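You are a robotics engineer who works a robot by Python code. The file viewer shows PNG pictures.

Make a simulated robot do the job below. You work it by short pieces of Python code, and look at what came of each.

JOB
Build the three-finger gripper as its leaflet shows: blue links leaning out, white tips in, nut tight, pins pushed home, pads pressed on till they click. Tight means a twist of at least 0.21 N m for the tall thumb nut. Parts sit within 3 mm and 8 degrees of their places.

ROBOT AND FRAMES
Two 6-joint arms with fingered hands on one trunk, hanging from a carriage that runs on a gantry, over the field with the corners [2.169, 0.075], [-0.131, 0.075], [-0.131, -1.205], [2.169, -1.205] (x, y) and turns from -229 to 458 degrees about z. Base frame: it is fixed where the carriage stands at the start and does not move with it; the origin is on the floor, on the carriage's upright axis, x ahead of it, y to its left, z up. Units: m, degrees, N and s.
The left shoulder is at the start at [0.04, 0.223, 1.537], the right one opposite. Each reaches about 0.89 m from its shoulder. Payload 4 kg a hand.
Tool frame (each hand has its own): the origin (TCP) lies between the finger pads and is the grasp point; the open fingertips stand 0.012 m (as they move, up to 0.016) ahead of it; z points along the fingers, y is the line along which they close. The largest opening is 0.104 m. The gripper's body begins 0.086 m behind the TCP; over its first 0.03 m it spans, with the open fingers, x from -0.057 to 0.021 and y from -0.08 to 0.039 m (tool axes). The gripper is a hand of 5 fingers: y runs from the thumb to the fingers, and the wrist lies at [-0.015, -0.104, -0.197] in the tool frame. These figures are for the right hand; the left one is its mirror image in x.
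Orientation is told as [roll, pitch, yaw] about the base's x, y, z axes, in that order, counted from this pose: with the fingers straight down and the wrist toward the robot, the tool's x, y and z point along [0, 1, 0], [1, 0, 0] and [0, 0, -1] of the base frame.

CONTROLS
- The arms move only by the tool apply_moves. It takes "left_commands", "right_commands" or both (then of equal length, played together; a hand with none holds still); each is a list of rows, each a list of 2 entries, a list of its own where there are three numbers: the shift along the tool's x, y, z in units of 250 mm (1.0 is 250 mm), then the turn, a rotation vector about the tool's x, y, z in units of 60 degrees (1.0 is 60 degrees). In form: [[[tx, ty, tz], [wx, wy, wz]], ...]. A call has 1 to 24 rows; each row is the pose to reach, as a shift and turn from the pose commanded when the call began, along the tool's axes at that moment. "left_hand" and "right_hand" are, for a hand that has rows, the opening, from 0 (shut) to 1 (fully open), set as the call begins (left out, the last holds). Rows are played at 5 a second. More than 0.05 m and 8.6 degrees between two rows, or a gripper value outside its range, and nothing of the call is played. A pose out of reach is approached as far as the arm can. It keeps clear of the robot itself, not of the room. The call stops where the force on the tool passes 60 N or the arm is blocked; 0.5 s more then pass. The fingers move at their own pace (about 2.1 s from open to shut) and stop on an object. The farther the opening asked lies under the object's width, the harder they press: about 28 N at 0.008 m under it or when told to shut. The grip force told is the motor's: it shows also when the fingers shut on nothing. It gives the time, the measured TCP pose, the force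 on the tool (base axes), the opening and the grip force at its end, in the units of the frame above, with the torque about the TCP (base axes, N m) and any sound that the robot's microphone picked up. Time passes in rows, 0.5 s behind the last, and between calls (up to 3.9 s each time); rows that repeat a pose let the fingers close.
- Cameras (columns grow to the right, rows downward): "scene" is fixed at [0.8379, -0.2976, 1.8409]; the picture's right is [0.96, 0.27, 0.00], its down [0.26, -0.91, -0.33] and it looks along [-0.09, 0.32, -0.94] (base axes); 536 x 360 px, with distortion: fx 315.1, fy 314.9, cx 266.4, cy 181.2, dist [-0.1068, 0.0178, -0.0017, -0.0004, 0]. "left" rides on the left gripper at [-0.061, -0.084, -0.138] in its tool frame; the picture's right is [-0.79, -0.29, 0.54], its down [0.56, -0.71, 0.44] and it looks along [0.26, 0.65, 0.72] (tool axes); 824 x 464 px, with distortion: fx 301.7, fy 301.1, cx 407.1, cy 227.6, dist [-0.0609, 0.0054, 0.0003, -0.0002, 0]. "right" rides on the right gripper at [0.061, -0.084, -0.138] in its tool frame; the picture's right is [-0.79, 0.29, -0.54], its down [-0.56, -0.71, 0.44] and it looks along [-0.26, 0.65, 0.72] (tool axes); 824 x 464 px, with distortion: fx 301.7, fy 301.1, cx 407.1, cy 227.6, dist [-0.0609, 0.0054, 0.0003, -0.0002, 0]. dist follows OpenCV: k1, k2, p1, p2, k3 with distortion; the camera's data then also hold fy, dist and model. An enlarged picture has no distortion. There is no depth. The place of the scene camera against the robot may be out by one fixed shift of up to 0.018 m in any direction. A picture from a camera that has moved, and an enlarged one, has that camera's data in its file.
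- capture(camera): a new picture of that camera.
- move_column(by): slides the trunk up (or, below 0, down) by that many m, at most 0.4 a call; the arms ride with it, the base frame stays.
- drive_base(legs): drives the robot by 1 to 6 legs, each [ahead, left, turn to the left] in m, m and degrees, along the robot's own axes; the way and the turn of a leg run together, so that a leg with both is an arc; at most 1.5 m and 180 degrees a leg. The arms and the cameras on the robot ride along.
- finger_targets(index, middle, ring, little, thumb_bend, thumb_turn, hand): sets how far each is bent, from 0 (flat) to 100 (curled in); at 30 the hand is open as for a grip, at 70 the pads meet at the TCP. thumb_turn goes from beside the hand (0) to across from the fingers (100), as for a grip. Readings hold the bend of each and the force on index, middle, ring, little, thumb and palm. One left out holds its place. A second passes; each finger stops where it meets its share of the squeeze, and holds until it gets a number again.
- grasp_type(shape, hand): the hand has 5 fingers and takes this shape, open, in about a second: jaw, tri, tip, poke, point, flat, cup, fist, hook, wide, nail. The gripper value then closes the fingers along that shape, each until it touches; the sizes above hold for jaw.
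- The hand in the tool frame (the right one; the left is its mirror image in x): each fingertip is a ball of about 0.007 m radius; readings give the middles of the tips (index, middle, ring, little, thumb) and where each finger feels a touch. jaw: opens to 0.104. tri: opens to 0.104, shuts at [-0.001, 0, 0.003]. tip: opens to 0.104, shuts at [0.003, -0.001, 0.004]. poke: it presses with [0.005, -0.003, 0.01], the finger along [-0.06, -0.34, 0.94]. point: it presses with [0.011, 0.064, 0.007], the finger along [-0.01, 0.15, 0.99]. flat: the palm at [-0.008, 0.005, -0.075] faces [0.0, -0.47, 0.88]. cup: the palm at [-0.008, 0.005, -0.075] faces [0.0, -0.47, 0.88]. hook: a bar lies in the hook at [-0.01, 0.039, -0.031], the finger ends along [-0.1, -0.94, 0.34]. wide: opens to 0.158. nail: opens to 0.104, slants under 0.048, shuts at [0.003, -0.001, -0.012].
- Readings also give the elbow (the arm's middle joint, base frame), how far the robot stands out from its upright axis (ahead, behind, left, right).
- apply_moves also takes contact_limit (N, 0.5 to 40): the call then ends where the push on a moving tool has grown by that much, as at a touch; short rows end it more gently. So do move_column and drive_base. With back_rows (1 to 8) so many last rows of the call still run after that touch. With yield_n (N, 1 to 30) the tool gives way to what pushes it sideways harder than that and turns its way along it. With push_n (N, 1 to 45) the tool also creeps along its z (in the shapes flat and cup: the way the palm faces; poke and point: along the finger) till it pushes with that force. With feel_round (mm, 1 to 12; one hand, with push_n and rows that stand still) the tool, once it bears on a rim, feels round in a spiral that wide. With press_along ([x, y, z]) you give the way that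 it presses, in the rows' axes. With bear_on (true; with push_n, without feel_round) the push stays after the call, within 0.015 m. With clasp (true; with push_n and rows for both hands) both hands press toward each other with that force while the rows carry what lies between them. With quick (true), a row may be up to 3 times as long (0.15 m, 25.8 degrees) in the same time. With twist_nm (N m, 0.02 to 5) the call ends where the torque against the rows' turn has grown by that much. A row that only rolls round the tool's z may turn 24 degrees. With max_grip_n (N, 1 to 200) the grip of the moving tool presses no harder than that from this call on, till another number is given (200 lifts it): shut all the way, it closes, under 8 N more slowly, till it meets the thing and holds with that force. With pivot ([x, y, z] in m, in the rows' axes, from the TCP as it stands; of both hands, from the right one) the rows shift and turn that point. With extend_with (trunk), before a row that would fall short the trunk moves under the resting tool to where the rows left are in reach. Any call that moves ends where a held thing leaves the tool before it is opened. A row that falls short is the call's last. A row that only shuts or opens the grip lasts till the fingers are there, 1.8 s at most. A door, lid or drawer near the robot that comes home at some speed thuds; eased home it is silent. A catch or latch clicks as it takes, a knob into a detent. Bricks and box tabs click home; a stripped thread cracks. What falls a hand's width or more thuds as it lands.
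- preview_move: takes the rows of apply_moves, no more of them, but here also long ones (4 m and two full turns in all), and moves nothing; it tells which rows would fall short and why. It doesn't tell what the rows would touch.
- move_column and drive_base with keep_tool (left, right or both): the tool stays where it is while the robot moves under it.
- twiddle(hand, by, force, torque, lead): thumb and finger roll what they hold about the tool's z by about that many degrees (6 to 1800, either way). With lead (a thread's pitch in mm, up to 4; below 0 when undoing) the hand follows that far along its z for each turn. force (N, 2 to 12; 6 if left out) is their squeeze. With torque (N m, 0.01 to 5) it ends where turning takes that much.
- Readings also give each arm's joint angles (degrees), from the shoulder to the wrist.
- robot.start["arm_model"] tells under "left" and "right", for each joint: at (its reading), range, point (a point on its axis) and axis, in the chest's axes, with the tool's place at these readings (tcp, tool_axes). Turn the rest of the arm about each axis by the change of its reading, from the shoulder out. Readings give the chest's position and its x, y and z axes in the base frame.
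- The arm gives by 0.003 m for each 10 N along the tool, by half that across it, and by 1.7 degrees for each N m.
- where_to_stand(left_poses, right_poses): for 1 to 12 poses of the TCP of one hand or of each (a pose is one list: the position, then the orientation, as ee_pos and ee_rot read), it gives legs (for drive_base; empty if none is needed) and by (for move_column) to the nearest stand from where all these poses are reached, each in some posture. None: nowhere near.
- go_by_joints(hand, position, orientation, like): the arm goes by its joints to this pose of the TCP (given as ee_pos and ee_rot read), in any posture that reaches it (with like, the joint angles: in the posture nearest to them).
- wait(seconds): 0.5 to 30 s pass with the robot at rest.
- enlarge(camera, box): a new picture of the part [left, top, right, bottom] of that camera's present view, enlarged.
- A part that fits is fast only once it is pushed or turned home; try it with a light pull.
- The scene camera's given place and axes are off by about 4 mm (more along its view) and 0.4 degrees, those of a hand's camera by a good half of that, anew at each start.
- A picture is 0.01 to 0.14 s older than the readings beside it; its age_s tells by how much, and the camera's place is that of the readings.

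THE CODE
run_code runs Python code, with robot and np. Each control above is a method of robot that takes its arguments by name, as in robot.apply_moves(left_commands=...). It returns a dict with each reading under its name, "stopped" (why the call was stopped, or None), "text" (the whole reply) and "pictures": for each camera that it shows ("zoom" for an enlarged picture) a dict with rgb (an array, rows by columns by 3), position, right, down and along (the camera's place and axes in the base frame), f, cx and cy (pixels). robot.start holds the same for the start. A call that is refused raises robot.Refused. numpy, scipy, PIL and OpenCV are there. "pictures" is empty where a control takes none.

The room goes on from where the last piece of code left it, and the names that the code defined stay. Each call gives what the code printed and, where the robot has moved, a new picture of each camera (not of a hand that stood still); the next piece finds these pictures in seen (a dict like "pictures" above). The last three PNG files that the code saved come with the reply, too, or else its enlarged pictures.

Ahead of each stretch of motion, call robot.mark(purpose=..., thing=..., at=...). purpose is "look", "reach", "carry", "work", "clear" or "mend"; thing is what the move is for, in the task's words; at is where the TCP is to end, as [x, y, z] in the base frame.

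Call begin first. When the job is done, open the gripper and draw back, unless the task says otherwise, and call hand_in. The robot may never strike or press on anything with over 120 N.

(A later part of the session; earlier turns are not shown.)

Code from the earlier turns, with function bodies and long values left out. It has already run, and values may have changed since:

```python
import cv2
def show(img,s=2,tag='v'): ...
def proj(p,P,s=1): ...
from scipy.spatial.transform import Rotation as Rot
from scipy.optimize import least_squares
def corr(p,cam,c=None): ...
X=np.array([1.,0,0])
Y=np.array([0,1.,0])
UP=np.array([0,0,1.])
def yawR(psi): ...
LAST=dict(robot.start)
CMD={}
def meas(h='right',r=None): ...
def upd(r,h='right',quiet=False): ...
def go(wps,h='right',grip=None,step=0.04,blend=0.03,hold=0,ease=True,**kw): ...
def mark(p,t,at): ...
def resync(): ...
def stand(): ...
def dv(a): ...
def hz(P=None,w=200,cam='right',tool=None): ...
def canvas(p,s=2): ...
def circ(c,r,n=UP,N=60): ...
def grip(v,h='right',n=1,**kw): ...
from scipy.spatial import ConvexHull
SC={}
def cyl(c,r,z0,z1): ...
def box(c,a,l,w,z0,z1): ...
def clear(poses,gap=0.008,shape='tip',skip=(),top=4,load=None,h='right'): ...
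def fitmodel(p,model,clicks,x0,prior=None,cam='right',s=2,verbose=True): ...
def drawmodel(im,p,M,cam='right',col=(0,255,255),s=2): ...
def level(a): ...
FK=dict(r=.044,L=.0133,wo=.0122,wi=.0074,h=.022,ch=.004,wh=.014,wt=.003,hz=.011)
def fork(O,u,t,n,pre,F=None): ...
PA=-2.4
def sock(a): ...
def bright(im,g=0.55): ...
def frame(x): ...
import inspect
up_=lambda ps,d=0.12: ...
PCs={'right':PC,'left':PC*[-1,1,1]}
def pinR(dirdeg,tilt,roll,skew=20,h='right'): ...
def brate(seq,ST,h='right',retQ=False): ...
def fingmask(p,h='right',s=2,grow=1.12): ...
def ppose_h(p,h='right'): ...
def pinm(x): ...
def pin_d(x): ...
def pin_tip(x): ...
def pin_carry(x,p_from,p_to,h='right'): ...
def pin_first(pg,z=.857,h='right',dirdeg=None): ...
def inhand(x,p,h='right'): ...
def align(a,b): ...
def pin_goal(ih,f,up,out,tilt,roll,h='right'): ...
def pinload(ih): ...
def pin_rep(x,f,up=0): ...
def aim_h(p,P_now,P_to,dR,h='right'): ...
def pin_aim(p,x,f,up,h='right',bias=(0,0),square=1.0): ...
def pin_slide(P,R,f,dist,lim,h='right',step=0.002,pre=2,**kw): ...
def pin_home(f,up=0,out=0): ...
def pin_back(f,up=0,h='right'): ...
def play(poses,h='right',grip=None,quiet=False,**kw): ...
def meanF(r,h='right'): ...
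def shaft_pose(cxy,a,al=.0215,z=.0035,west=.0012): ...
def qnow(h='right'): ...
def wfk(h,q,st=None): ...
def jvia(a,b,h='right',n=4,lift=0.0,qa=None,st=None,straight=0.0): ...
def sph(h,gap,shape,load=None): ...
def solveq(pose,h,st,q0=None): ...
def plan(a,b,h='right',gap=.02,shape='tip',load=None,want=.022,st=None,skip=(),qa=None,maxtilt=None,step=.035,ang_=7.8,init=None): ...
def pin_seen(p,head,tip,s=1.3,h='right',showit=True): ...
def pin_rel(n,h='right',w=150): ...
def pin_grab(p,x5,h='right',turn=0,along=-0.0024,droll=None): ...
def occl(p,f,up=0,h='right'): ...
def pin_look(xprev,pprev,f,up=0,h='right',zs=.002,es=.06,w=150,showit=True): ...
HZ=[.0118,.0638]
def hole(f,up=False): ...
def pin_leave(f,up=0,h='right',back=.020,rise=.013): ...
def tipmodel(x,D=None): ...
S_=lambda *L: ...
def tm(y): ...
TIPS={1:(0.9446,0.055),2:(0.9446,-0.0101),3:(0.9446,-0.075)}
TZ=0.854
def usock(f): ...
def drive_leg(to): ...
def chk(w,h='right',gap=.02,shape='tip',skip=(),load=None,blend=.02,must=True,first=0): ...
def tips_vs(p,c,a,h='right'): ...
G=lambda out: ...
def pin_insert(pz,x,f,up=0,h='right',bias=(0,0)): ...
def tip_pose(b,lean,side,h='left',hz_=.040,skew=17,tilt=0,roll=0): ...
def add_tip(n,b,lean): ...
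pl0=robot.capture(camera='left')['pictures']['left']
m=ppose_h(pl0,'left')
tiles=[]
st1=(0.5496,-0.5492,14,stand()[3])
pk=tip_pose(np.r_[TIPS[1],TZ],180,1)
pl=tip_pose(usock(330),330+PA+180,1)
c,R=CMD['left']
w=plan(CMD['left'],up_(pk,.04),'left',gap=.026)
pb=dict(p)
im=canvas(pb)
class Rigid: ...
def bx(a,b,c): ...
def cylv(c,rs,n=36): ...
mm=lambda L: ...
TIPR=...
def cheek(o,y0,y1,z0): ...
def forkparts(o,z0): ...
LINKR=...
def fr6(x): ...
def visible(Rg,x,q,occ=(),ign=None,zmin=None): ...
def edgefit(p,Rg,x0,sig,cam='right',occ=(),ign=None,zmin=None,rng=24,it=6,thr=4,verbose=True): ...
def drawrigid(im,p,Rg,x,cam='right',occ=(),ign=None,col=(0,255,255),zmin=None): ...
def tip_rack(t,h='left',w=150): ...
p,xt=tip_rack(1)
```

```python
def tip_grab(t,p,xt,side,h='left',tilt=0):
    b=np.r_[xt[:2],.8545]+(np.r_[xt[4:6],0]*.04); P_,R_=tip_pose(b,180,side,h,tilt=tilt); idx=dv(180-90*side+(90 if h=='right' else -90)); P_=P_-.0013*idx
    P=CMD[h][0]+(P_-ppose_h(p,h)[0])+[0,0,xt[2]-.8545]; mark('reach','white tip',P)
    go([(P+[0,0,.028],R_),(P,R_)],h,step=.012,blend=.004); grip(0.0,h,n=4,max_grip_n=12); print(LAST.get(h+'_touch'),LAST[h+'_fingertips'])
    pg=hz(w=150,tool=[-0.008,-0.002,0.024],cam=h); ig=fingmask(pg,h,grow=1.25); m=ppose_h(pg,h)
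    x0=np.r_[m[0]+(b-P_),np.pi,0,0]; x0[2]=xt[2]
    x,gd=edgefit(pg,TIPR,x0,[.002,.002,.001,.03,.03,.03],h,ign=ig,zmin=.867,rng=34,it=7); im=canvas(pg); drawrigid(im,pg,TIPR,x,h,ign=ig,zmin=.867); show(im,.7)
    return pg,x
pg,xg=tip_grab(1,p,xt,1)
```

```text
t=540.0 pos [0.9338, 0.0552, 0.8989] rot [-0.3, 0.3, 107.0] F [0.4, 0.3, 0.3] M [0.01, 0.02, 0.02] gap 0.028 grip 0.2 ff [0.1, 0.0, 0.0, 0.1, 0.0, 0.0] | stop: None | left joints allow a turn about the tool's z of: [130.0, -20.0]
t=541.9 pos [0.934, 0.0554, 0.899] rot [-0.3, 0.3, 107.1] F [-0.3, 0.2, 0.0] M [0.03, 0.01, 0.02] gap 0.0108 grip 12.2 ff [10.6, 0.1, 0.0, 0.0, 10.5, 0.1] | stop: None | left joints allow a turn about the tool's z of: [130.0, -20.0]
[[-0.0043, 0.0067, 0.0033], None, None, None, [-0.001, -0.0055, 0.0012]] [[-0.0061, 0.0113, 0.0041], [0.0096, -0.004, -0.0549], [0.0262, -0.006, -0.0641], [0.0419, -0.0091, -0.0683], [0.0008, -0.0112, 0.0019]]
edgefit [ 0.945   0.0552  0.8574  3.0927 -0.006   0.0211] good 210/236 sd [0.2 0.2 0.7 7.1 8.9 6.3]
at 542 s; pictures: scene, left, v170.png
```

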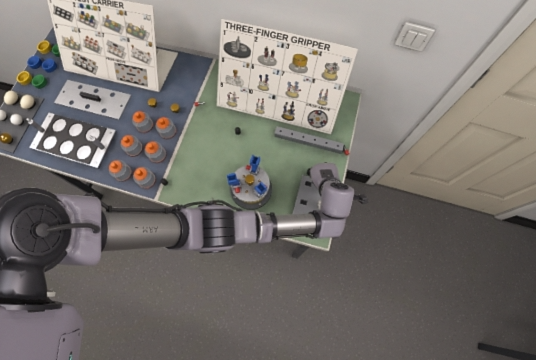

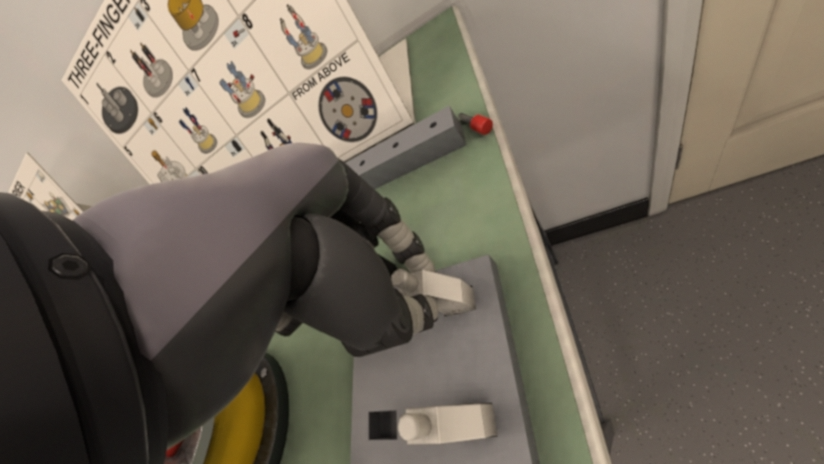

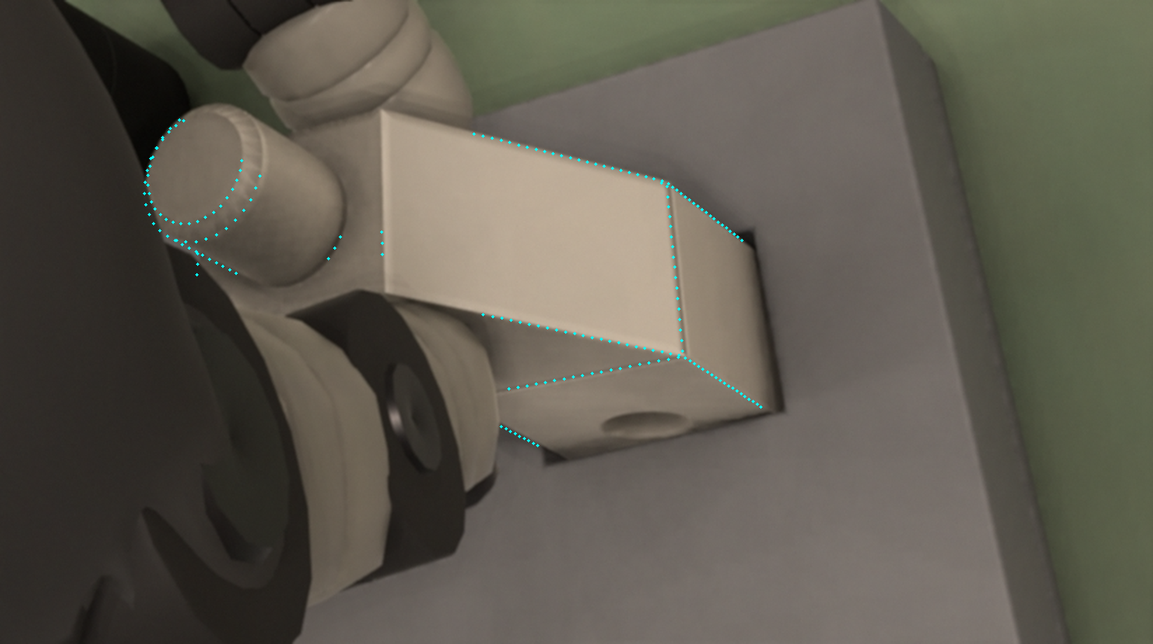

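```python
def thumbm(p,h,s=2,grow=1.15):
    m=ppose_h(p,h); im=np.zeros((p['rgb'].shape[0]*s,p['rgb'].shape[1]*s),np.uint8); q=corr(p,h); t=np.array(LAST[h+'_fingertips'][4])+([-.001,0,0] if h=='left' else [0,0,0])
    for k in (0,.5,1,1.5,2,2.5,3):
        c=m[0]+m[1]@(t+min(k,2)*np.array([0,-.012,-.021])+max(0,k-2)*np.array([0,.006,-.021])); cv2.fillConvexPoly(im,np.round(proj(q,circ(c,(.0078+.0022*k)*grow,c-q['position'],24),s)).astype(np.int32),1)
    return im>0
def carry6(x,pa,pb_,h):
    a=ppose_h(pa,h) if isinstance(pa,dict) else pa; b=ppose_h(pb_,h) if isinstance(pb_,dict) else pb_; o,F=frame(x); o2=b[0]+b[1]@(a[1].T@(o-a[0])); F2=b[1]@a[1].T@F
    n=F2[:,2]; u=level(n)@F2[:,0]; return np.array([*o2,np.arctan2(u[1],u[0]),n[0]/n[2],n[1]/n[2]])
LK={f:np.r_[sock(f),np.radians(f+PA),0,0] for f in (90,210,330)}
def tip_look(xprev,pprev,f,h='left',sig=(.001,.001,.0006,.05,.04,.04),w=170,showit=True):
    p=hz(w=w,tool=[-0.010 if h=='left' else .01,-0.002,0.040],cam=h); ig=thumbm(p,h); xt=carry6(xprev,pprev,p,h); xl=LK[f].copy(); xl[:3]=sock(f)
    cams=np.array(p['position']); pb=dict(p); pb['rgb']=bright(p['rgb'])
    xl,g1=edgefit(pb,LINKR,xl,[.001,.001,.001,.015,.015,.015],h,occ=[(TIPR,xt)],ign=ig,zmin=.955,rng=30,it=7)
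    xt,g2=edgefit(p,TIPR,xt,sig,h,occ=[(LINKR,xl)],ign=ig,rng=26,it=7)
    xl,g1=edgefit(pb,LINKR,xl,[.001,.001,.001,.015,.015,.015],h,occ=[(TIPR,xt)],ign=ig,zmin=.955,rng=8,it=3,verbose=False)
    b,F=frame(xl); o=b+F@[.008,0,.052]; bt,Ft=frame(xt); e=(bt-o)@F*1000; Rr=F.T@Ft
    print('foot in fork: out %.2f cw %.2f up %.2f | yaw %.1f lean out %.1f cw %.1f'%(*e,np.degrees(np.arctan2(Rr[1,0],-Rr[0,0])),np.degrees(Rr[0,2]),np.degrees(Rr[1,2])),'| fork off',((o-usock(f))*1000).round(1))
    if showit: im=canvas(pb); drawrigid(im,p,LINKR,xl,h,[(TIPR,xt)],ig,(255,0,255),.955); drawrigid(im,p,TIPR,xt,h,[(LINKR,xl)],ig); show(im,.8)
    return p,xt,xl
def tip_carry(t,f,pg,xg,side,h='left',tilt=0,turn=None):
    del SC[f'tip{t}']; m=ppose_h(pg,h); b,F=frame(xg); bt=m[1].T@(b-m[0]); ld=[[*(m[1].T@(b+F@np.array(v)-m[0])),r] for v,r in (((0,0,.008),.0125),((0,0,.022),.012),((.008,0,.045),.011))]
    _,Rg=tip_pose(usock(f),f+PA+180,side,h,tilt=tilt); g=(usock(f)+[0,0,.030]-Rg@bt,Rg); c,R=CMD[h]; a=(c+[0,0,.03],R); mark('carry','white tip',g[0]-[0,0,.03])
    if turn is None:
        w=[a]+plan(a,up_(g,.012),h,gap=.011,load=ld)+[g]
    else:
        w=[a,(c+[-.02,0,.165],R)]; chk(w,h,gap=.011,load=ld,first=2); go(w,h,step=.03,blend=.02); upd(robot.drive_base(legs=[[0,0,turn-stand()[2]]]),h); resync()
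        w=plan(CMD[h],up_(g,.012),h,gap=.011,load=ld)+[g]
    chk(w,h,gap=.011,load=ld,blend=.012,first=2); go(w,h,step=.03,blend=.012,hold=4); return tip_look(xg,pg,f,h)
xg,_=edgefit(pg,TIPR,xg,[.002,.002,.001,.03,.03,.03],'left',ign=thumbm(pg,'left'),zmin=.867,rng=10,it=4)
pz,xt,xl=tip_carry(1,330,pg,xg,1)
```

```text
edgefit [ 0.9449  0.0551  0.8574  3.0904 -0.0034  0.024 ] good 292/317 sd [0.2 0.2 0.5 6.7 6.1 5.1]
plan: clear 25 mm, length 0.26, min|j5| 77, z 0.930..1.064
ik ok min|j5| 75 maxstep 16 end [-27  33 127  -7 -88  78] | 9 rows; k330:3(load@7), rack:33(load@0), tip2:37(load@0), table:49(load@0) ; every row is in reach
t=545.2 pos [0.7438, -0.0336, 1.0429] rot [0.1, 0.1, 74.6] F [-0.2, 0.7, 0.3] M [0.04, 0.03, -0.03] gap 0.0105 grip 11.9 ff [10.8, 0.1, 0.0, 0.0, 10.6, 0.1] | stop: None | left joints allow a turn about the tool's z of: [20.0, -40.0]
edgefit [ 0.7472 -0.04    0.916   5.7127 -0.0253  0.0721] good 442/589 sd [0.3 0.3 0.6 2.7 4.8 4.4]
edgefit [ 0.7518 -0.0403  0.9998  2.5159  0.0311  0.0261] good 386/395 sd [0.1 0.2 0.4 4.8 2.2 4. ]
foot in fork: out 1.03 cw 1.60 up 31.24 | yaw -3.1 lean out 4.2 cw 0.4 | fork off [ 1.1 -3.   0.8]
at 545 s; pictures: scene, left, v171.png
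```

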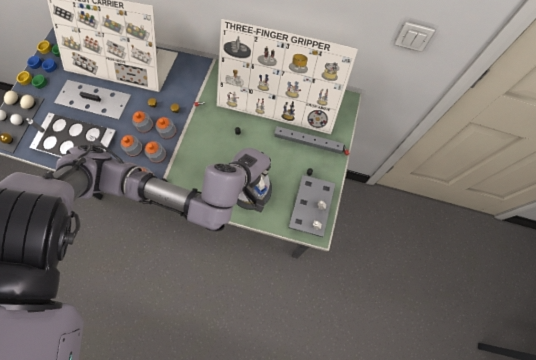

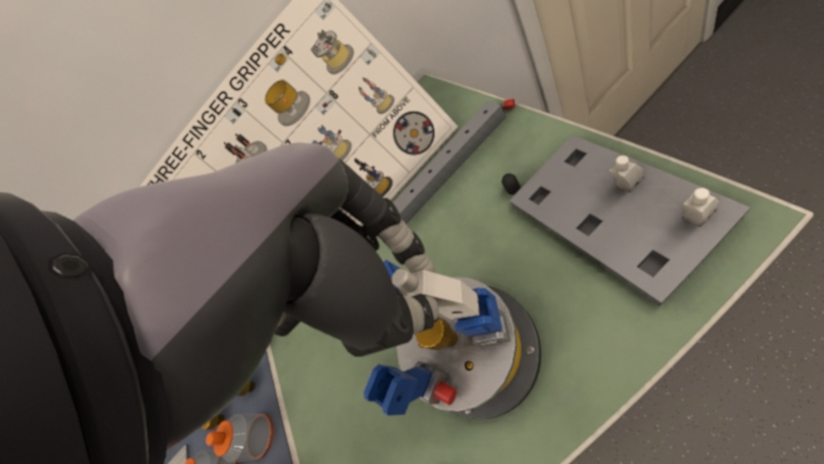

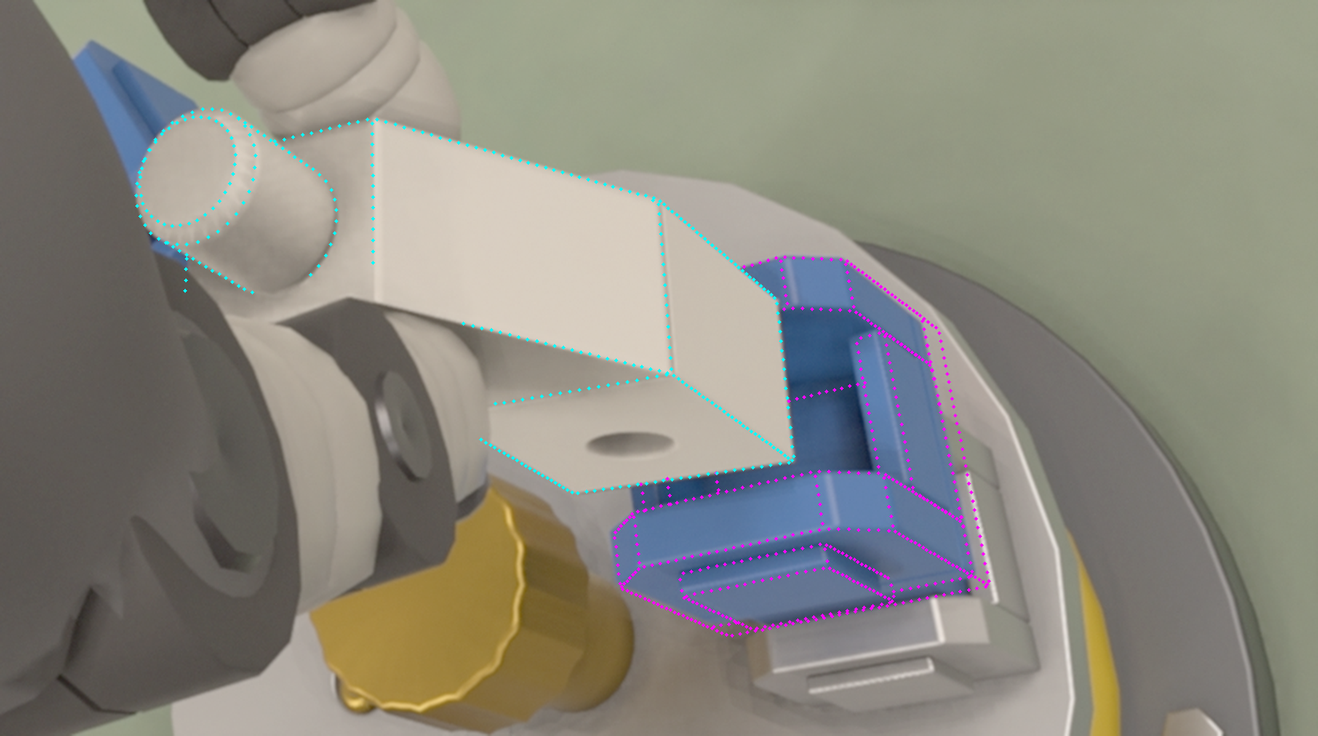

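```python
def mklink(zb=49,ch=4.4,hh=22,wt=2.8,bz=(4,18),bl=7,wh=11,L=13.2):
    ck=lambda y0,y1:mm([[8+a,y_,52+c] for y_ in (y0,y1) for a,c in ((-L,0),(L,0),(L,hh-ch),(L-ch,hh),(-L+ch,hh),(-L,hh-ch))])
    return Rigid([mm(bx((-10,10),(-7,7),(0,25))),mm(bx((-10,10),(-7,7),(25,))+bx((-2,18),(-7,7),(zb,))),mm(bx((8-L,8+L),(-12.3,12.3),(zb,52))),ck(-12.3,-7.4),ck(7.4,12.3),
        mm(bx((8-L,8-L+wt),(-7.4,7.4),(52,52+wh))),mm(bx((8+L-wt,8+L),(-7.4,7.4),(52,52+wh))),mm(bx((8-bl,8+bl),(12.3,14.3),(52+bz[0],52+bz[1])))])
pb=dict(pz); pb['rgb']=bright(pz['rgb']); ig=thumbm(pz,'left'); xl0=np.r_[xl[:2]+xl[4:6]*.065,xl[2],xl[3],0,0]
for kw in (dict(zb=48),dict(),dict(zb=50),dict(zb=49,ch=4),dict(zb=49,ch=4,hh=21),dict(zb=49,ch=4,hh=20),dict(zb=50,ch=4,hh=21),dict(zb=49,ch=4,hh=21,wh=10),dict(zb=49,ch=4,hh=22,wh=12)):
    x_,g_=edgefit(pb,mklink(**kw),xl0,[.001,.001,.002,.015,.015,.015],'left',occ=[(TIPR,xt)],ign=ig,zmin=.955,rng=16,it=6,verbose=False); print(kw,round(g_,2),x_.round(4))
q=hz(P=usock(330)+[0,0,.01],w=80,cam='left'); show(bright(q['rgb']),2)
```

```text
{'zb': 48} 0.75 [ 0.7472 -0.04    0.9163  5.712  -0.0241  0.0702]
{} 0.74 [ 0.7472 -0.0406  0.9162  5.7159 -0.0251  0.0789]
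{'zb': 50} 0.76 [ 0.7463 -0.0393  0.9161  5.714  -0.0122  0.0625]
{'zb': 49, 'ch': 4} 0.77 [ 0.7471 -0.0403  0.9158  5.7177 -0.0247  0.0767]
{'zb': 49, 'ch': 4, 'hh': 21} 0.76 [ 0.7472 -0.0416  0.9169  5.7154 -0.024   0.0941]
{'zb': 49, 'ch': 4, 'hh': 20} 0.76 [ 0.7476 -0.0426  0.9174  5.7169 -0.0312  0.1085]
{'zb': 50, 'ch': 4, 'hh': 21} 0.78 [ 0.746  -0.0401  0.9167  5.7133 -0.007   0.0748]
{'zb': 49, 'ch': 4, 'hh': 21, 'wh': 10} 0.74 [ 0.7468 -0.0413  0.9171  5.7111 -0.0159  0.0878]
{'zb': 49, 'ch': 4, 'hh': 22, 'wh': 12} 0.81 [ 0.7472 -0.0404  0.9158  5.7178 -0.0264  0.0779]
at 545 s; pictures: v172.png
```

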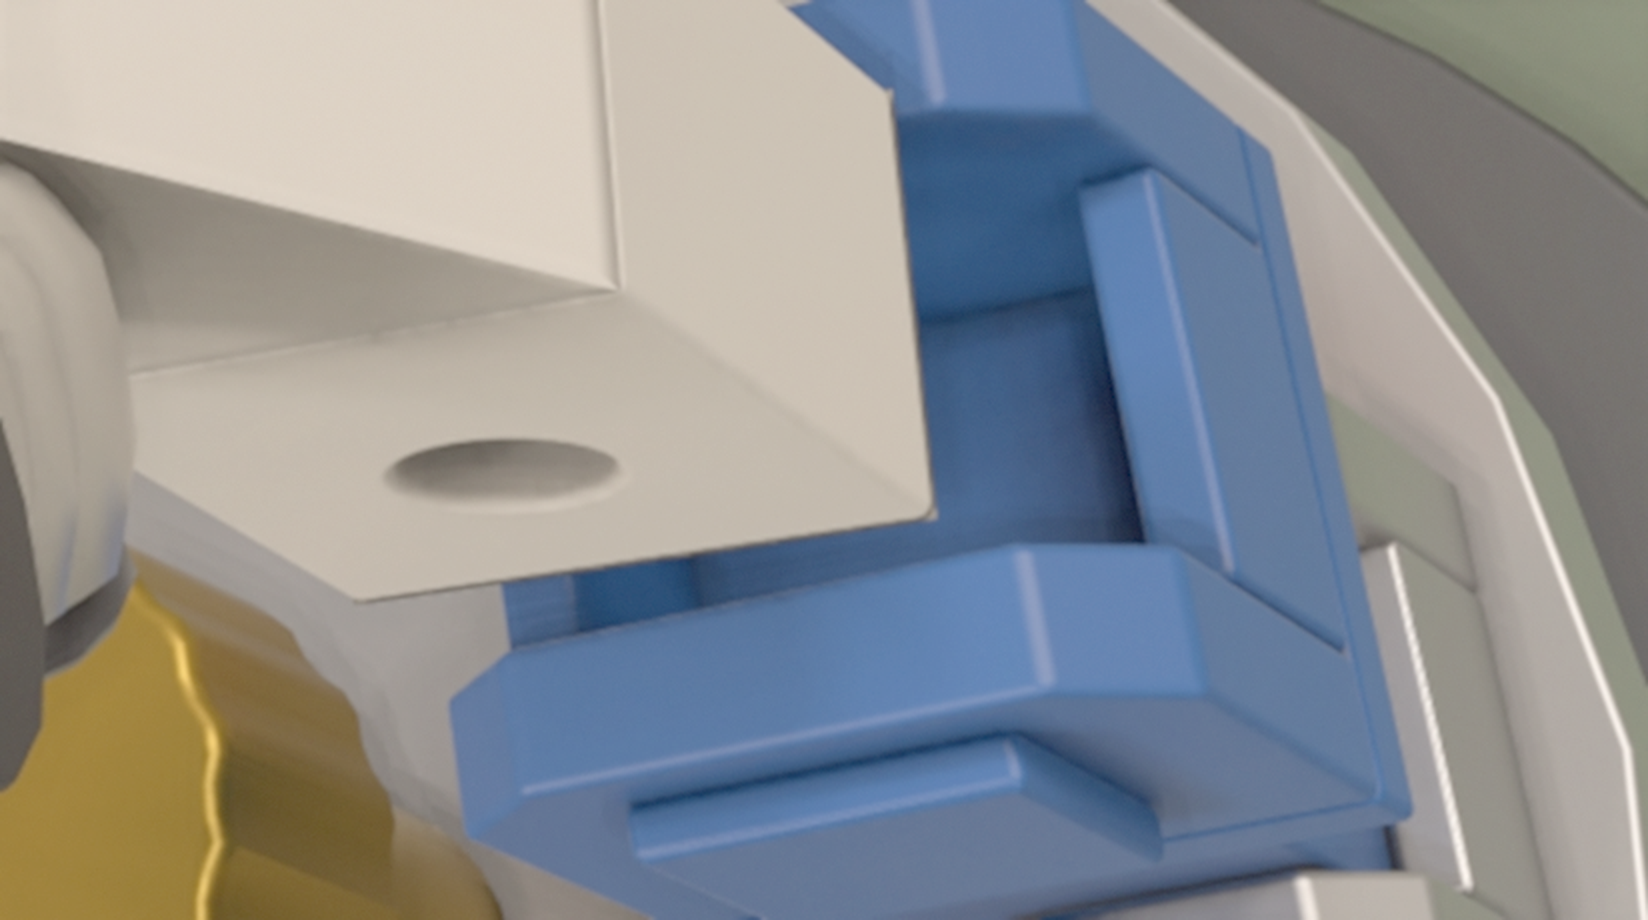

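```python
C_={('Lc',1,'wo','hh'):(1045,688),('L',1,'wo','hc'):(1202,692),('Lc',1,'wi','hh'):(1020,545),('L',1,'wi','hc'):(1175,548),('-Lc',1,'wo','hh'):(522,793),('-L',1,'wo','hc'):(468,838),('-L',1,'wi','hc'):(450,702),('-Lc',1,'wi','hh'):(512,652),
('L',1,'wo','0'):(1378,793),('L',1,'wo','tb'):(1410,815),('L',1,'wi','0'):(1343,650),('Lc',-1,'wi','hh'):(935,108),('L',-1,'wi','hc'):(1088,115),('L',-1,'wi','0'):(1257,245),('L',-1,'wo','0'):(1240,130),('L',-1,'wo','tb'):(1270,152),
('L',-1,'wi','wh'):(1150,170),('Lw',-1,'wi','wh'):(1082,188),('L',1,'wi','wh'):(1228,570),('bl',1,'wb','b1'):(1015,782),('-bl',1,'wb','b1'):(640,858),('bl',1,'wo','b1'):(1008,735),('bl',1,'wb','b0'):(1160,858)}
nm=['L','Lc','Lw','bl','wo','wi','wb','hh','hc','wh','tb','b1','b0']; v0=np.array([13.2,8.8,10.4,7,12.3,7.4,14.3,22,17.6,11,-4,18,4])/1000
def lm(y):
    D=dict(zip(nm,y[6:])); D['0']=0; D.update({'-'+k:-v for k,v in list(D.items())}); b,F=frame(y[:6]); return {k:b+F@np.array([D[k[0]],k[1]*D[k[2]],D[k[3]]]) for k in C_}
for ts in (.003,.05):
    y=fitmodel(q,lm,{k:[v] for k,v in C_.items()},np.r_[usock(330)+[.001,-.003,0],5.717,0,0,v0],prior=lambda y:[(y[2]-.9685)/.0005,y[4]/ts,y[5]/ts],cam='left',verbose=False)
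    print(y[:6].round(4),dict(zip(nm,(y[6:]*1000).round(1))))
```

```text
[ 0.7521 -0.0391  0.9685  5.719  -0.0008  0.0006] {'L': np.float64(13.2), 'Lc': np.float64(9.2), 'Lw': np.float64(10.7), 'bl': np.float64(6.7), 'wo': np.float64(12.0), 'wi': np.float64(7.3), 'wb': np.float64(13.9), 'hh': np.float64(21.6), 'hc': np.float64(17.6), 'wh': np.float64(11.7), 'tb': np.float64(-3.9), 'b1': np.float64(18.3), 'b0': np.float64(4.7)}
[ 0.7521 -0.0391  0.9685  5.7189 -0.0049  0.0164] {'L': np.float64(13.2), 'Lc': np.float64(9.3), 'Lw': np.float64(10.7), 'bl': np.float64(6.7), 'wo': np.float64(12.1), 'wi': np.float64(7.3), 'wb': np.float64(13.9), 'hh': np.float64(20.8), 'hc': np.float64(17.0), 'wh': np.float64(11.3), 'tb': np.float64(-3.8), 'b1': np.float64(17.5), 'b0': np.float64(4.4)}
at 545 s; pictures: none, as the robot has not moved
```

```python
def mklink(L=13.2,Lc=9.3,wo=12.15,wi=7.35,hh=22,hc=18,wh=12,Lw=10.6):
    ck=lambda y0,y1:mm([[8+a,y_,52+c] for y_ in (y0,y1) for a,c in ((-L,0),(L,0),(L,hc),(Lc,hh),(-Lc,hh),(-L,hc))])
    return Rigid([mm(bx((-10,10),(-7,7),(0,25))),mm(bx((-10,10),(-7,7),(25,))+bx((-2,18),(-7,7),(48,))),mm(bx((8-L,8+L),(-wo,wo),(48,52))),ck(-wo,-wi),ck(wi,wo),
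        mm(bx((8-L,8-Lw),(-wi,wi),(52,52+wh))),mm(bx((8+Lw,8+L),(-wi,wi),(52,52+wh))),mm(bx((8-6.8,8+6.8),(wo,14.05),(57,70.7)))])
LINKR=mklink(); HZ[1]=.064
def tip_look(xprev,pprev,f,h='left',sig=(.001,.001,.0006,.05,.04,.04),w=170,showit=True,ls=.003):
    p=hz(w=w,tool=[-0.010 if h=='left' else .01,-0.002,0.040],cam=h); ig=thumbm(p,h); xt=carry6(xprev,pprev,p,h); xl=LK[f].copy()
    pb=dict(p); pb['rgb']=bright(p['rgb']); sl=[.0015,.0015,.001,.01,ls,ls]
    xl,g1=edgefit(pb,LINKR,xl,sl,h,occ=[(TIPR,xt)],ign=ig,zmin=.955,rng=34,it=7,verbose=False)
    xt,g2=edgefit(p,TIPR,xt,sig,h,occ=[(LINKR,xl)],ign=ig,rng=26,it=7,verbose=False)
    xl,g1=edgefit(pb,LINKR,xl,sl,h,occ=[(TIPR,xt)],ign=ig,zmin=.955,rng=8,it=3,verbose=False)
    b,F=frame(xl); o=b+F@[.008,0,.052]; bt,Ft=frame(xt); e=(bt-o)@F*1000; Rr=F.T@Ft
    print('fits %.2f %.2f; foot in fork: out %.2f cw %.2f up %.2f | yaw %.1f lean out %.1f cw %.1f'%(g1,g2,*e,np.degrees(np.arctan2(Rr[1,0],-Rr[0,0])),np.degrees(Rr[0,2]),np.degrees(Rr[1,2])),'| fork off',((o-usock(f))*1000).round(1))
    if showit: im=canvas(pb); drawrigid(im,p,LINKR,xl,h,[(TIPR,xt)],ig,(255,0,255),.955); drawrigid(im,p,TIPR,xt,h,[(LINKR,xl)],ig); show(im,.8)
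    return p,xt,xl
def tip_aim(p,xt,xl,up,h='left',bias=(0,0),square=1.):
    b,F=frame(xl); o=b+F@[.008+bias[0],bias[1],.052+up]; bt,Ft=frame(xt); Fg=F*[-1,-1,1]; dR=Rot.from_rotvec(square*Rot.from_matrix(Fg@Ft.T).as_rotvec()).as_matrix()
    return aim_h(p,bt,o,dR,h)
pz,xt,xl=tip_look(xt,pz,330)
```

```text
fits 0.84 0.98; foot in fork: out 0.71 cw 1.28 up 30.61 | yaw -3.3 lean out 4.0 cw 0.3 | fork off [ 1.1 -3.3  1.5]
at 545 s; pictures: v173.png
```

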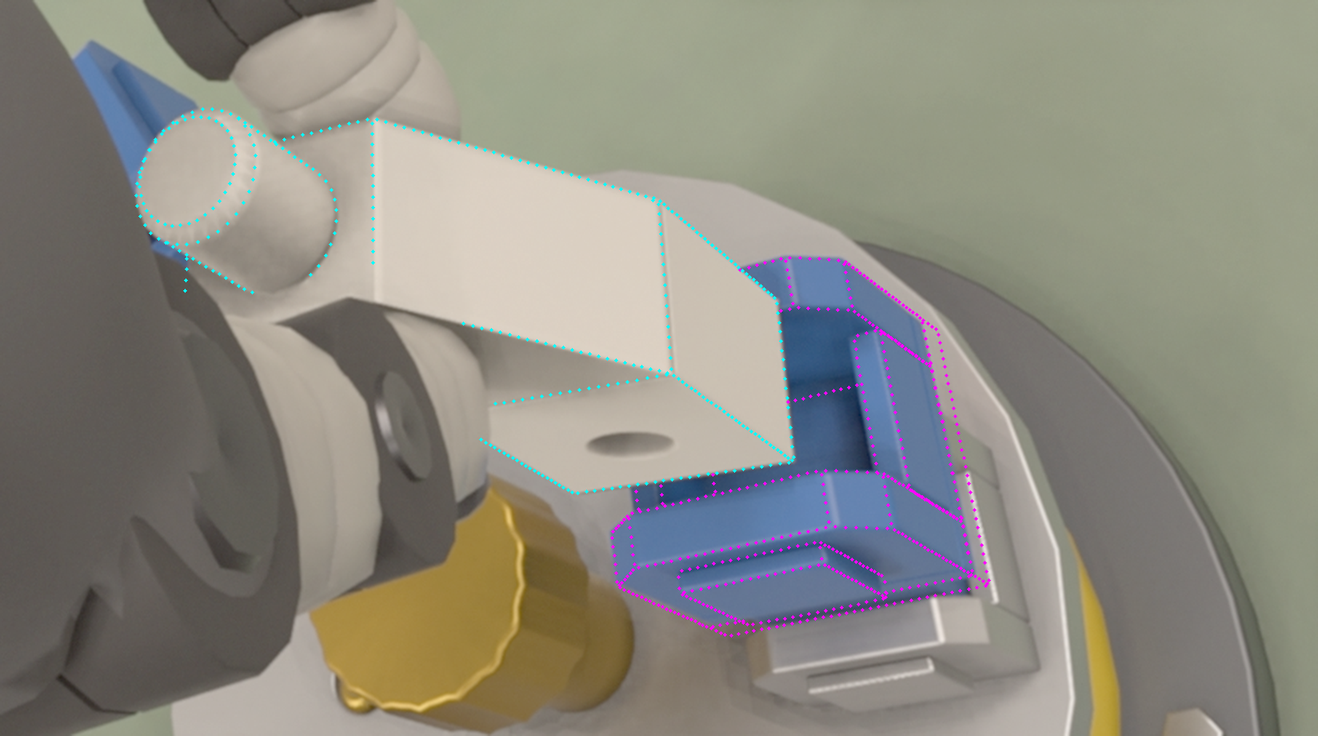

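```python
def edgefit(p,Rg,x0,sig,cam='right',occ=(),ign=None,zmin=None,rng=24,it=6,thr=4,verbose=True,xs=None):
    q=corr(p,cam); g=cv2.GaussianBlur(canvas(p).astype(np.float32),(0,0),1.8); x0=np.array(x0,float); x=x0.copy() if xs is None else np.array(xs,float); sig=np.array(sig,float)
    for i in range(it):
        P,T_=visible(Rg,x,q,occ,ign,zmin); b,F=fr6(x); uv=proj(q,b+P@F.T,2); tg=proj(q,b+(P+T_*1e-4)@F.T,2)-uv; tg/=np.linalg.norm(tg,axis=1)[:,None]+1e-9; n=np.c_[tg[:,1],-tg[:,0]]
        R_=max(4,rng/1.55**i); tt=np.arange(-R_-1,R_+1.1,.5); S_=(uv[:,None]+tt[None,:,None]*n[:,None]).astype(np.float32)
        v=cv2.remap(g,S_[...,0],S_[...,1],cv2.INTER_LINEAR); gr=np.linalg.norm(v[:,4:]-v[:,:-4],axis=2); sc_=np.sqrt(gr)*np.exp(-(tt[2:-2]/R_)**2*.6); j=sc_.argmax(1); gm=gr[np.arange(len(j)),j]
        ok=(gm>thr)&(j>0)&(j<gr.shape[1]-1); tgt=S_[np.arange(len(j)),j+2][ok]; Pk,nk=P[ok],n[ok]; kk=q['f']*2/np.linalg.norm(b-q['position'])*.001
        def dat(xx): b,F=fr6(xx); return ((proj(q,b+Pk@F.T,2)-tgt)*nk).sum(1)/kk
        sd_=max(.15,R_/kk/4); Wt=np.ones(len(Pk))
        for _ in range(4):
            r=dat(x); Jm=np.stack([(dat(x+sig*e_*.01)-r)/.01 for e_ in np.eye(6)],1); w_=Wt/(sd_*3.5); y=(x-x0)/sig
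            A=np.vstack([Jm*w_[:,None],np.eye(6)]); dy=np.linalg.lstsq(A,-np.r_[r*w_,y],rcond=None)[0]; x=x+dy*sig; Wt=1/np.sqrt(1+(dat(x)/sd_)**2)
    good=(np.abs(dat(x))<.25).sum()
    if verbose: print('edgefit',x.round(4),'good %d/%d'%(good,len(P)),'sd',(np.sqrt(np.diag(np.linalg.pinv(A.T@A)))*sig*1000).round(1))
    return x,good/len(P)
def link_fit(pb,f,h,occ,ign,ls=.004,xs=None):
    sl=[.002,.002,.001,.01,ls,ls]; best=None
    for d_ in ([(0,0)] if xs is not None else [(0,0),(.0015,0),(-.0015,0),(0,.0015),(0,-.0015)]):
        x_,g_=edgefit(pb,LINKR,LK[f],sl,h,occ=occ,ign=ign,zmin=.955,rng=10 if xs is not None else 22,it=5,verbose=False,xs=xs if xs is not None else LK[f]+np.r_[d_,0,0,0,0])
        if best is None or g_>best[1]: best=(x_,g_)
    return best
def tip_look(xprev,pprev,f,h='left',sig=(.001,.001,.0006,.05,.04,.04),w=170,showit=True,ls=.004):
    p=hz(w=w,tool=[-0.010 if h=='left' else .01,-0.002,0.040],cam=h); ig=thumbm(p,h); xt=carry6(xprev,pprev,p,h); pb=dict(p); pb['rgb']=bright(p['rgb'])
    xl,g1=link_fit(pb,f,h,[(TIPR,xt)],ig,ls)
    xt,g2=edgefit(p,TIPR,xt,sig,h,occ=[(LINKR,xl)],ign=ig,rng=26,it=7,verbose=False)
    xl,g1=link_fit(pb,f,h,[(TIPR,xt)],ig,ls,xl)
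    b,F=frame(xl); o=b+F@[.008,0,.052]; bt,Ft=frame(xt); e=(bt-o)@F*1000; Rr=F.T@Ft
    print('fits %.2f %.2f; foot in fork: out %.2f cw %.2f up %.2f | yaw %.1f lean out %.1f cw %.1f'%(g1,g2,*e,np.degrees(np.arctan2(Rr[1,0],-Rr[0,0])),np.degrees(Rr[0,2]),np.degrees(Rr[1,2])),'| fork off',((o-usock(f))*1000).round(1),np.degrees(xl[4:]).round(1))
    if showit: im=canvas(pb); drawrigid(im,p,LINKR,xl,h,[(TIPR,xt)],ig,(255,0,255),.955); drawrigid(im,p,TIPR,xt,h,[(LINKR,xl)],ig); show(im,.8)
    return p,xt,xl
pz,xt,xl=tip_look(xt,pz,330)
```

```text
fits 0.82 0.98; foot in fork: out 0.36 cw 1.16 up 31.50 | yaw -3.8 lean out 0.7 cw -2.2 | fork off [ 0.6 -1.5  0.5] [-0.  0.]
at 545 s; pictures: v174.png
```

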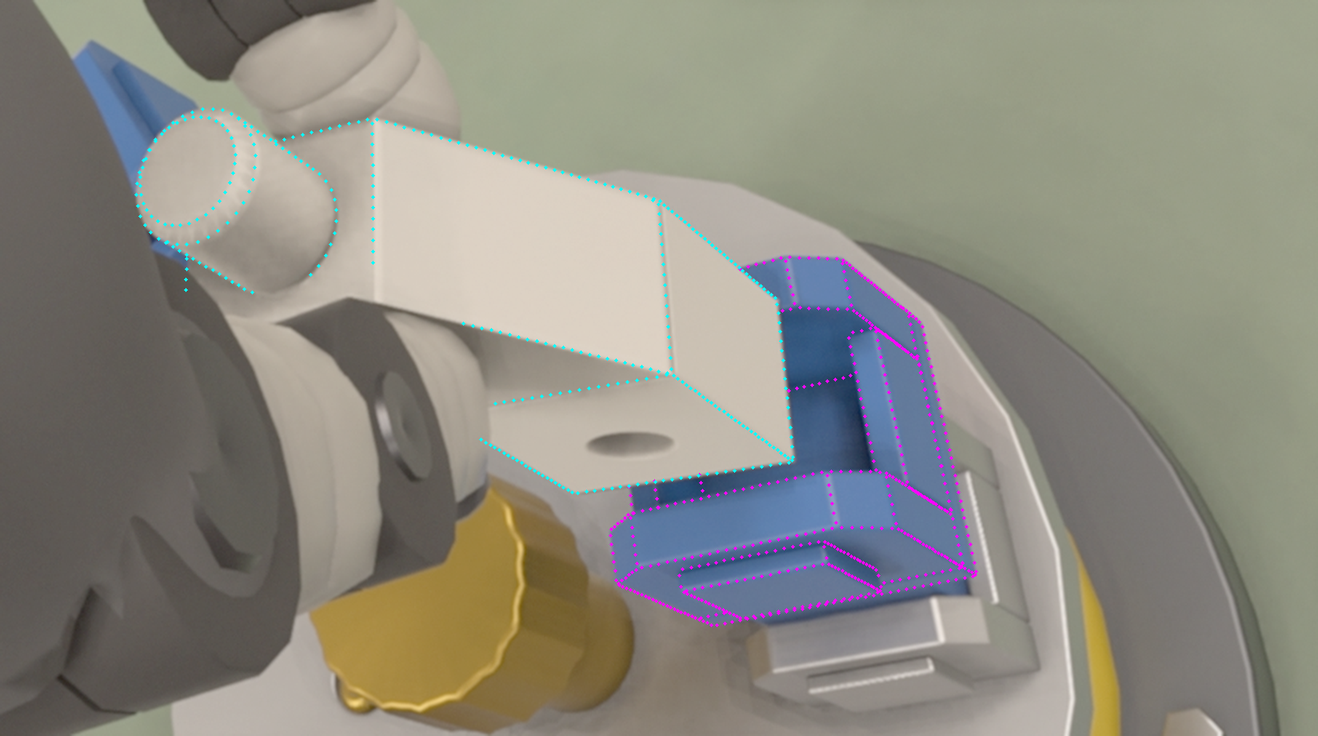

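```python
P,R=tip_aim(pz,xt,xl,0.0243)
go([(P,R)],'left',step=.004,hold=4)
pz,xt,xl=tip_look(xt,pz,330)
```

```text
t=546.7 pos [0.7439, -0.0339, 1.034] rot [-1.3, -2.0, 78.5] F [0.2, -0.2, -0.2] M [-0.02, 0.0, 0.03] gap 0.011 grip 11.7 ff [11.3, 0.0, 0.1, 0.0, 11.2, 0.0] | stop: None | left joints allow a turn about the tool's z of: [30.0, -40.0]
fits 0.76 0.98; foot in fork: out 0.12 cw -0.72 up 23.66 | yaw 2.0 lean out -0.1 cw 0.8 | fork off [ 0.4 -1.7  1. ] [-0.   0.1]
at 547 s; pictures: scene, left, v175.png
```

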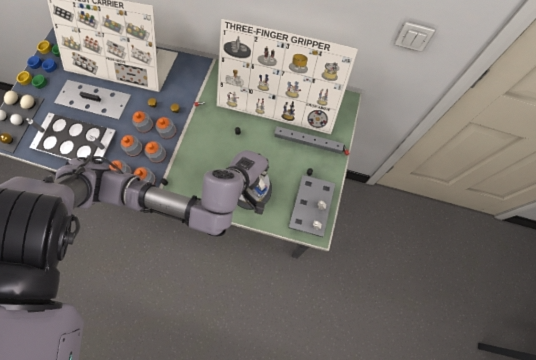

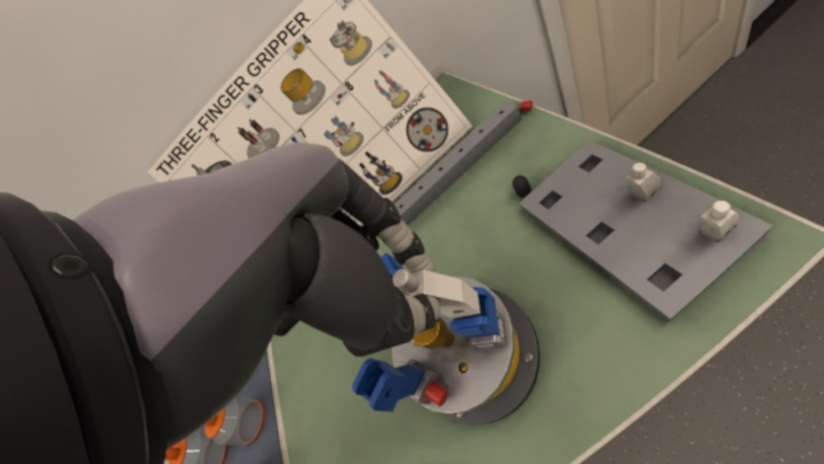

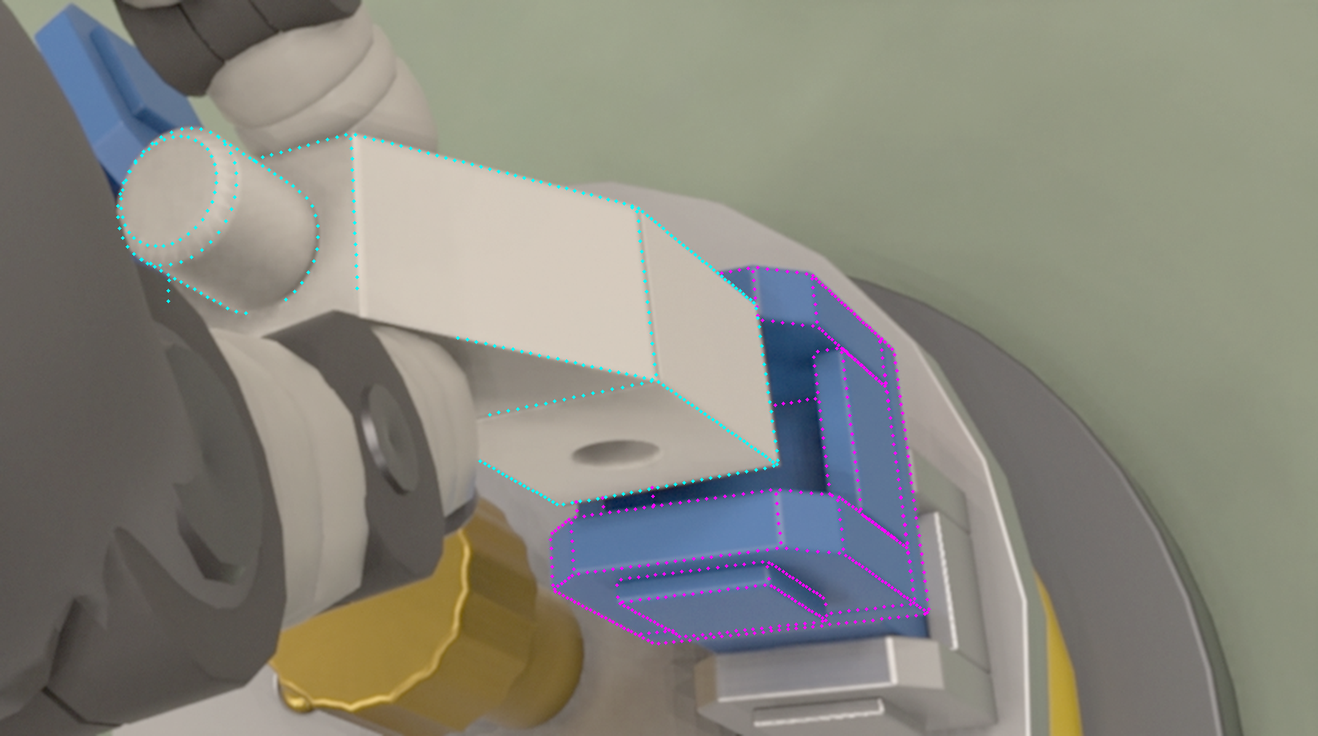

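```python
def tip_lower(pz,xt,xl,f,h='left',bias=(0,0),square=.8,lim=2.2):
    b,F=frame(xl); up=((xt[:3]-b)@F)[2]-.052; P,R=tip_aim(pz,xt,xl,up,h,bias,square); n=int((up+.004)/.002)+1; z0=meas(h)[0][2]
    mark('carry','white tip',P-[0,0,up]); r=play([(P,R)]*3+[(P-[0,0,.002*k],R) for k in range(1,n+1)],h,contact_limit=lim); left=up+meas(h)[0][2]-z0; print('foot over floor about %.1f'%(left*1000)); return left
left=tip_lower(pz,xt,xl,330)
pz,xt,xl=tip_look(xt,pz,330)
```

```text
t=550.6 pos [0.7427, -0.0326, 1.0118] rot [-1.1, -1.5, 76.8] F [0.1, 0.3, 1.4] M [-0.03, 0.01, 0.02] gap 0.0111 grip 12.4 ff [11.7, 0.0, 0.0, 0.0, 11.7, 0.0] | stop: stopped in row 17 (left hand): the force on the tool changed by as much as was asked; the commanded pose now lies on the row's line, as far along as the tool got | left joints allow a turn about the tool's z of: [50.0, -50.0] / stopped in row 17 (left hand): the force on the tool changed by as much as was asked; the commanded pose now lies on the row's line, as far along as the tool got
  ended 5.1 mm from aim
foot over floor about 1.5
fits 0.74 0.97; foot in fork: out -0.11 cw 0.03 up 1.34 | yaw 0.4 lean out 0.4 cw 0.1 | fork off [-0.6 -2.2  0.9] [-0.1 -0. ]
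at 551 s; pictures: scene, left, v176.png
```

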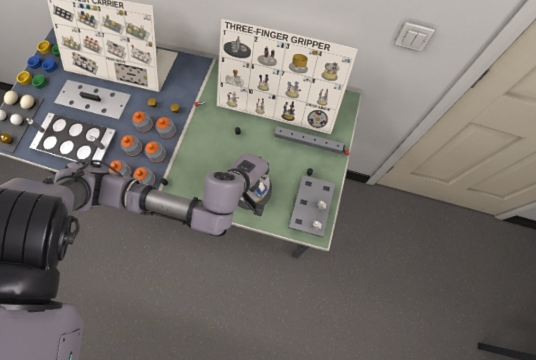

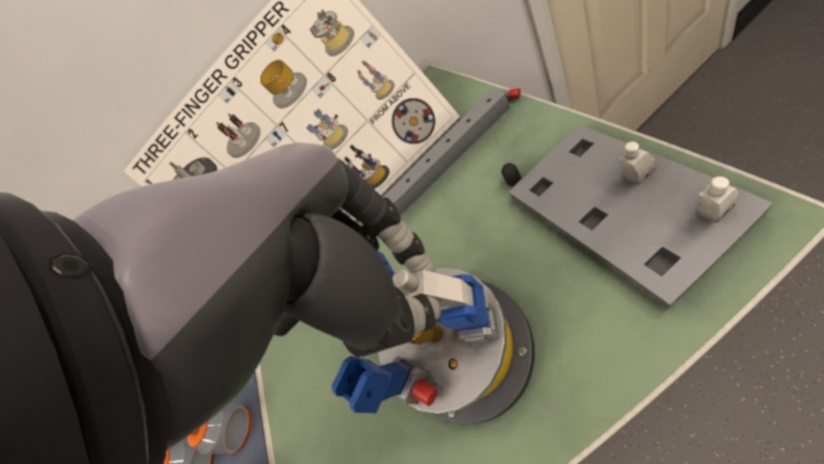

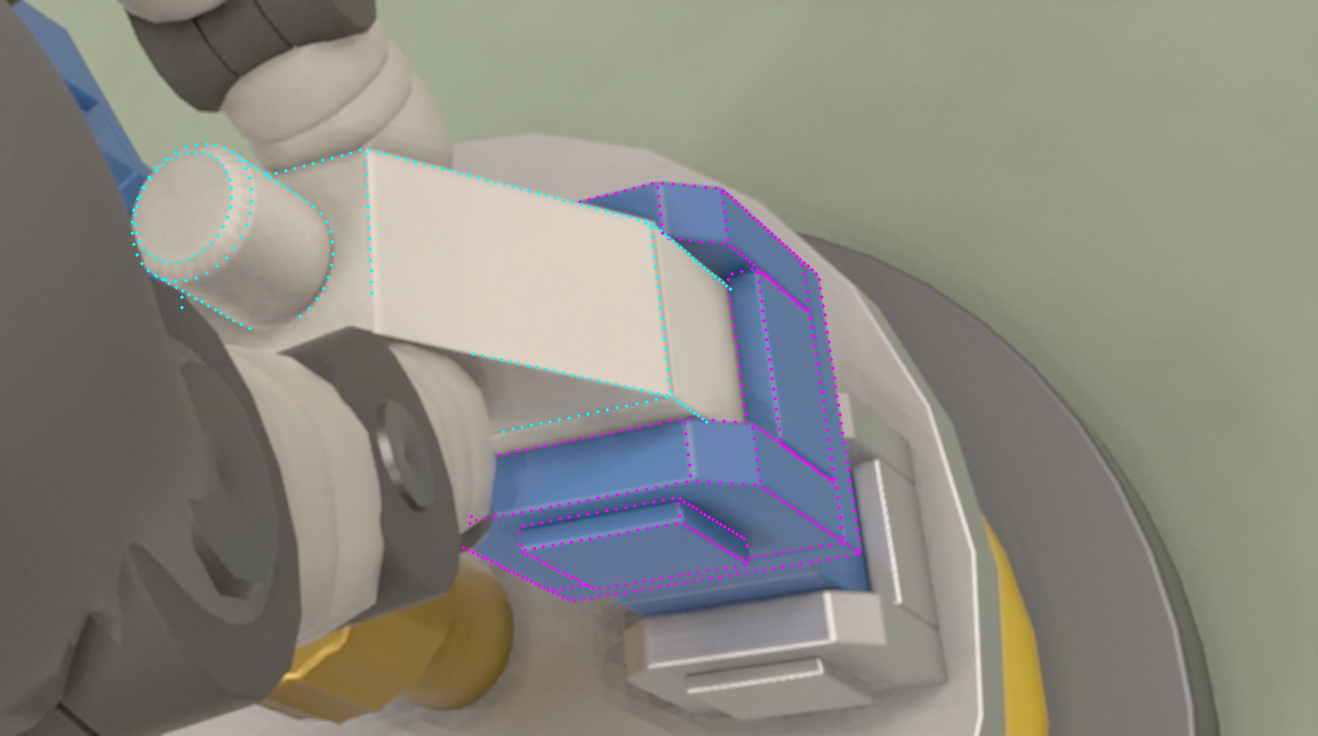

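```python
def tip_leave(f,h='left'):
    c,R=CMD[h]; mark('clear','white tip',c+[0,0,.04]); grip(0.26,h); add_tip(f't{f}',usock(f),f+PA+180); return (c+[0,0,.038],R)
a=tip_leave(330)
pk=tip_pose(np.r_[TIPS[2],TZ],180,1)
w=[a]+plan(a,up_(pk,.04),'left',gap=.027); chk(w,'left',gap=.027,first=2,blend=.012)
mark('reach','white tip',pk[0]); go(w,'left',blend=.012,step=.035)
p,xt=tip_rack(2)
```

```text
t=552.0 pos [0.7426, -0.0327, 1.0114] rot [-1.1, -1.5, 76.8] F [-0.5, 0.1, 0.1] M [0.02, 0.02, 0.01] gap 0.0284 grip 0.2 ff [0.1, 0.1, 0.1, 0.1, 0.0, 0.0] | stop: None | left joints allow a turn about the tool's z of: [50.0, -50.0]
plan: clear 26 mm, length 0.23, min|j5| 85, z 0.938..1.052
ik ok min|j5| 85 maxstep 15 end [ 21   6  62 -32 -85  94] | 8 rows; tip2:18(thumb@6), t330:26(thumb@0), tip3:37(thumb@6), k330:45(curled@2) ; every row is in reach
t=554.3 pos [0.9336, -0.0098, 0.9394] rot [-0.1, 0.2, 106.9] F [0.2, 0.1, 0.1] M [-0.03, 0.01, -0.05] gap 0.0288 grip 0.1 ff [0.0, 0.0, 0.0, 0.1, 0.0, 0.0] | stop: None | left joints allow a turn about the tool's z of: [180.0, -50.0]
edgefit [ 0.944  -0.0117  0.8544  3.1426  0.0076 -0.0014] good 315/348 sd [0.2 0.2 0.6 4.5 4.6 3.7]
at 554 s; pictures: scene, left, v177.png
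```

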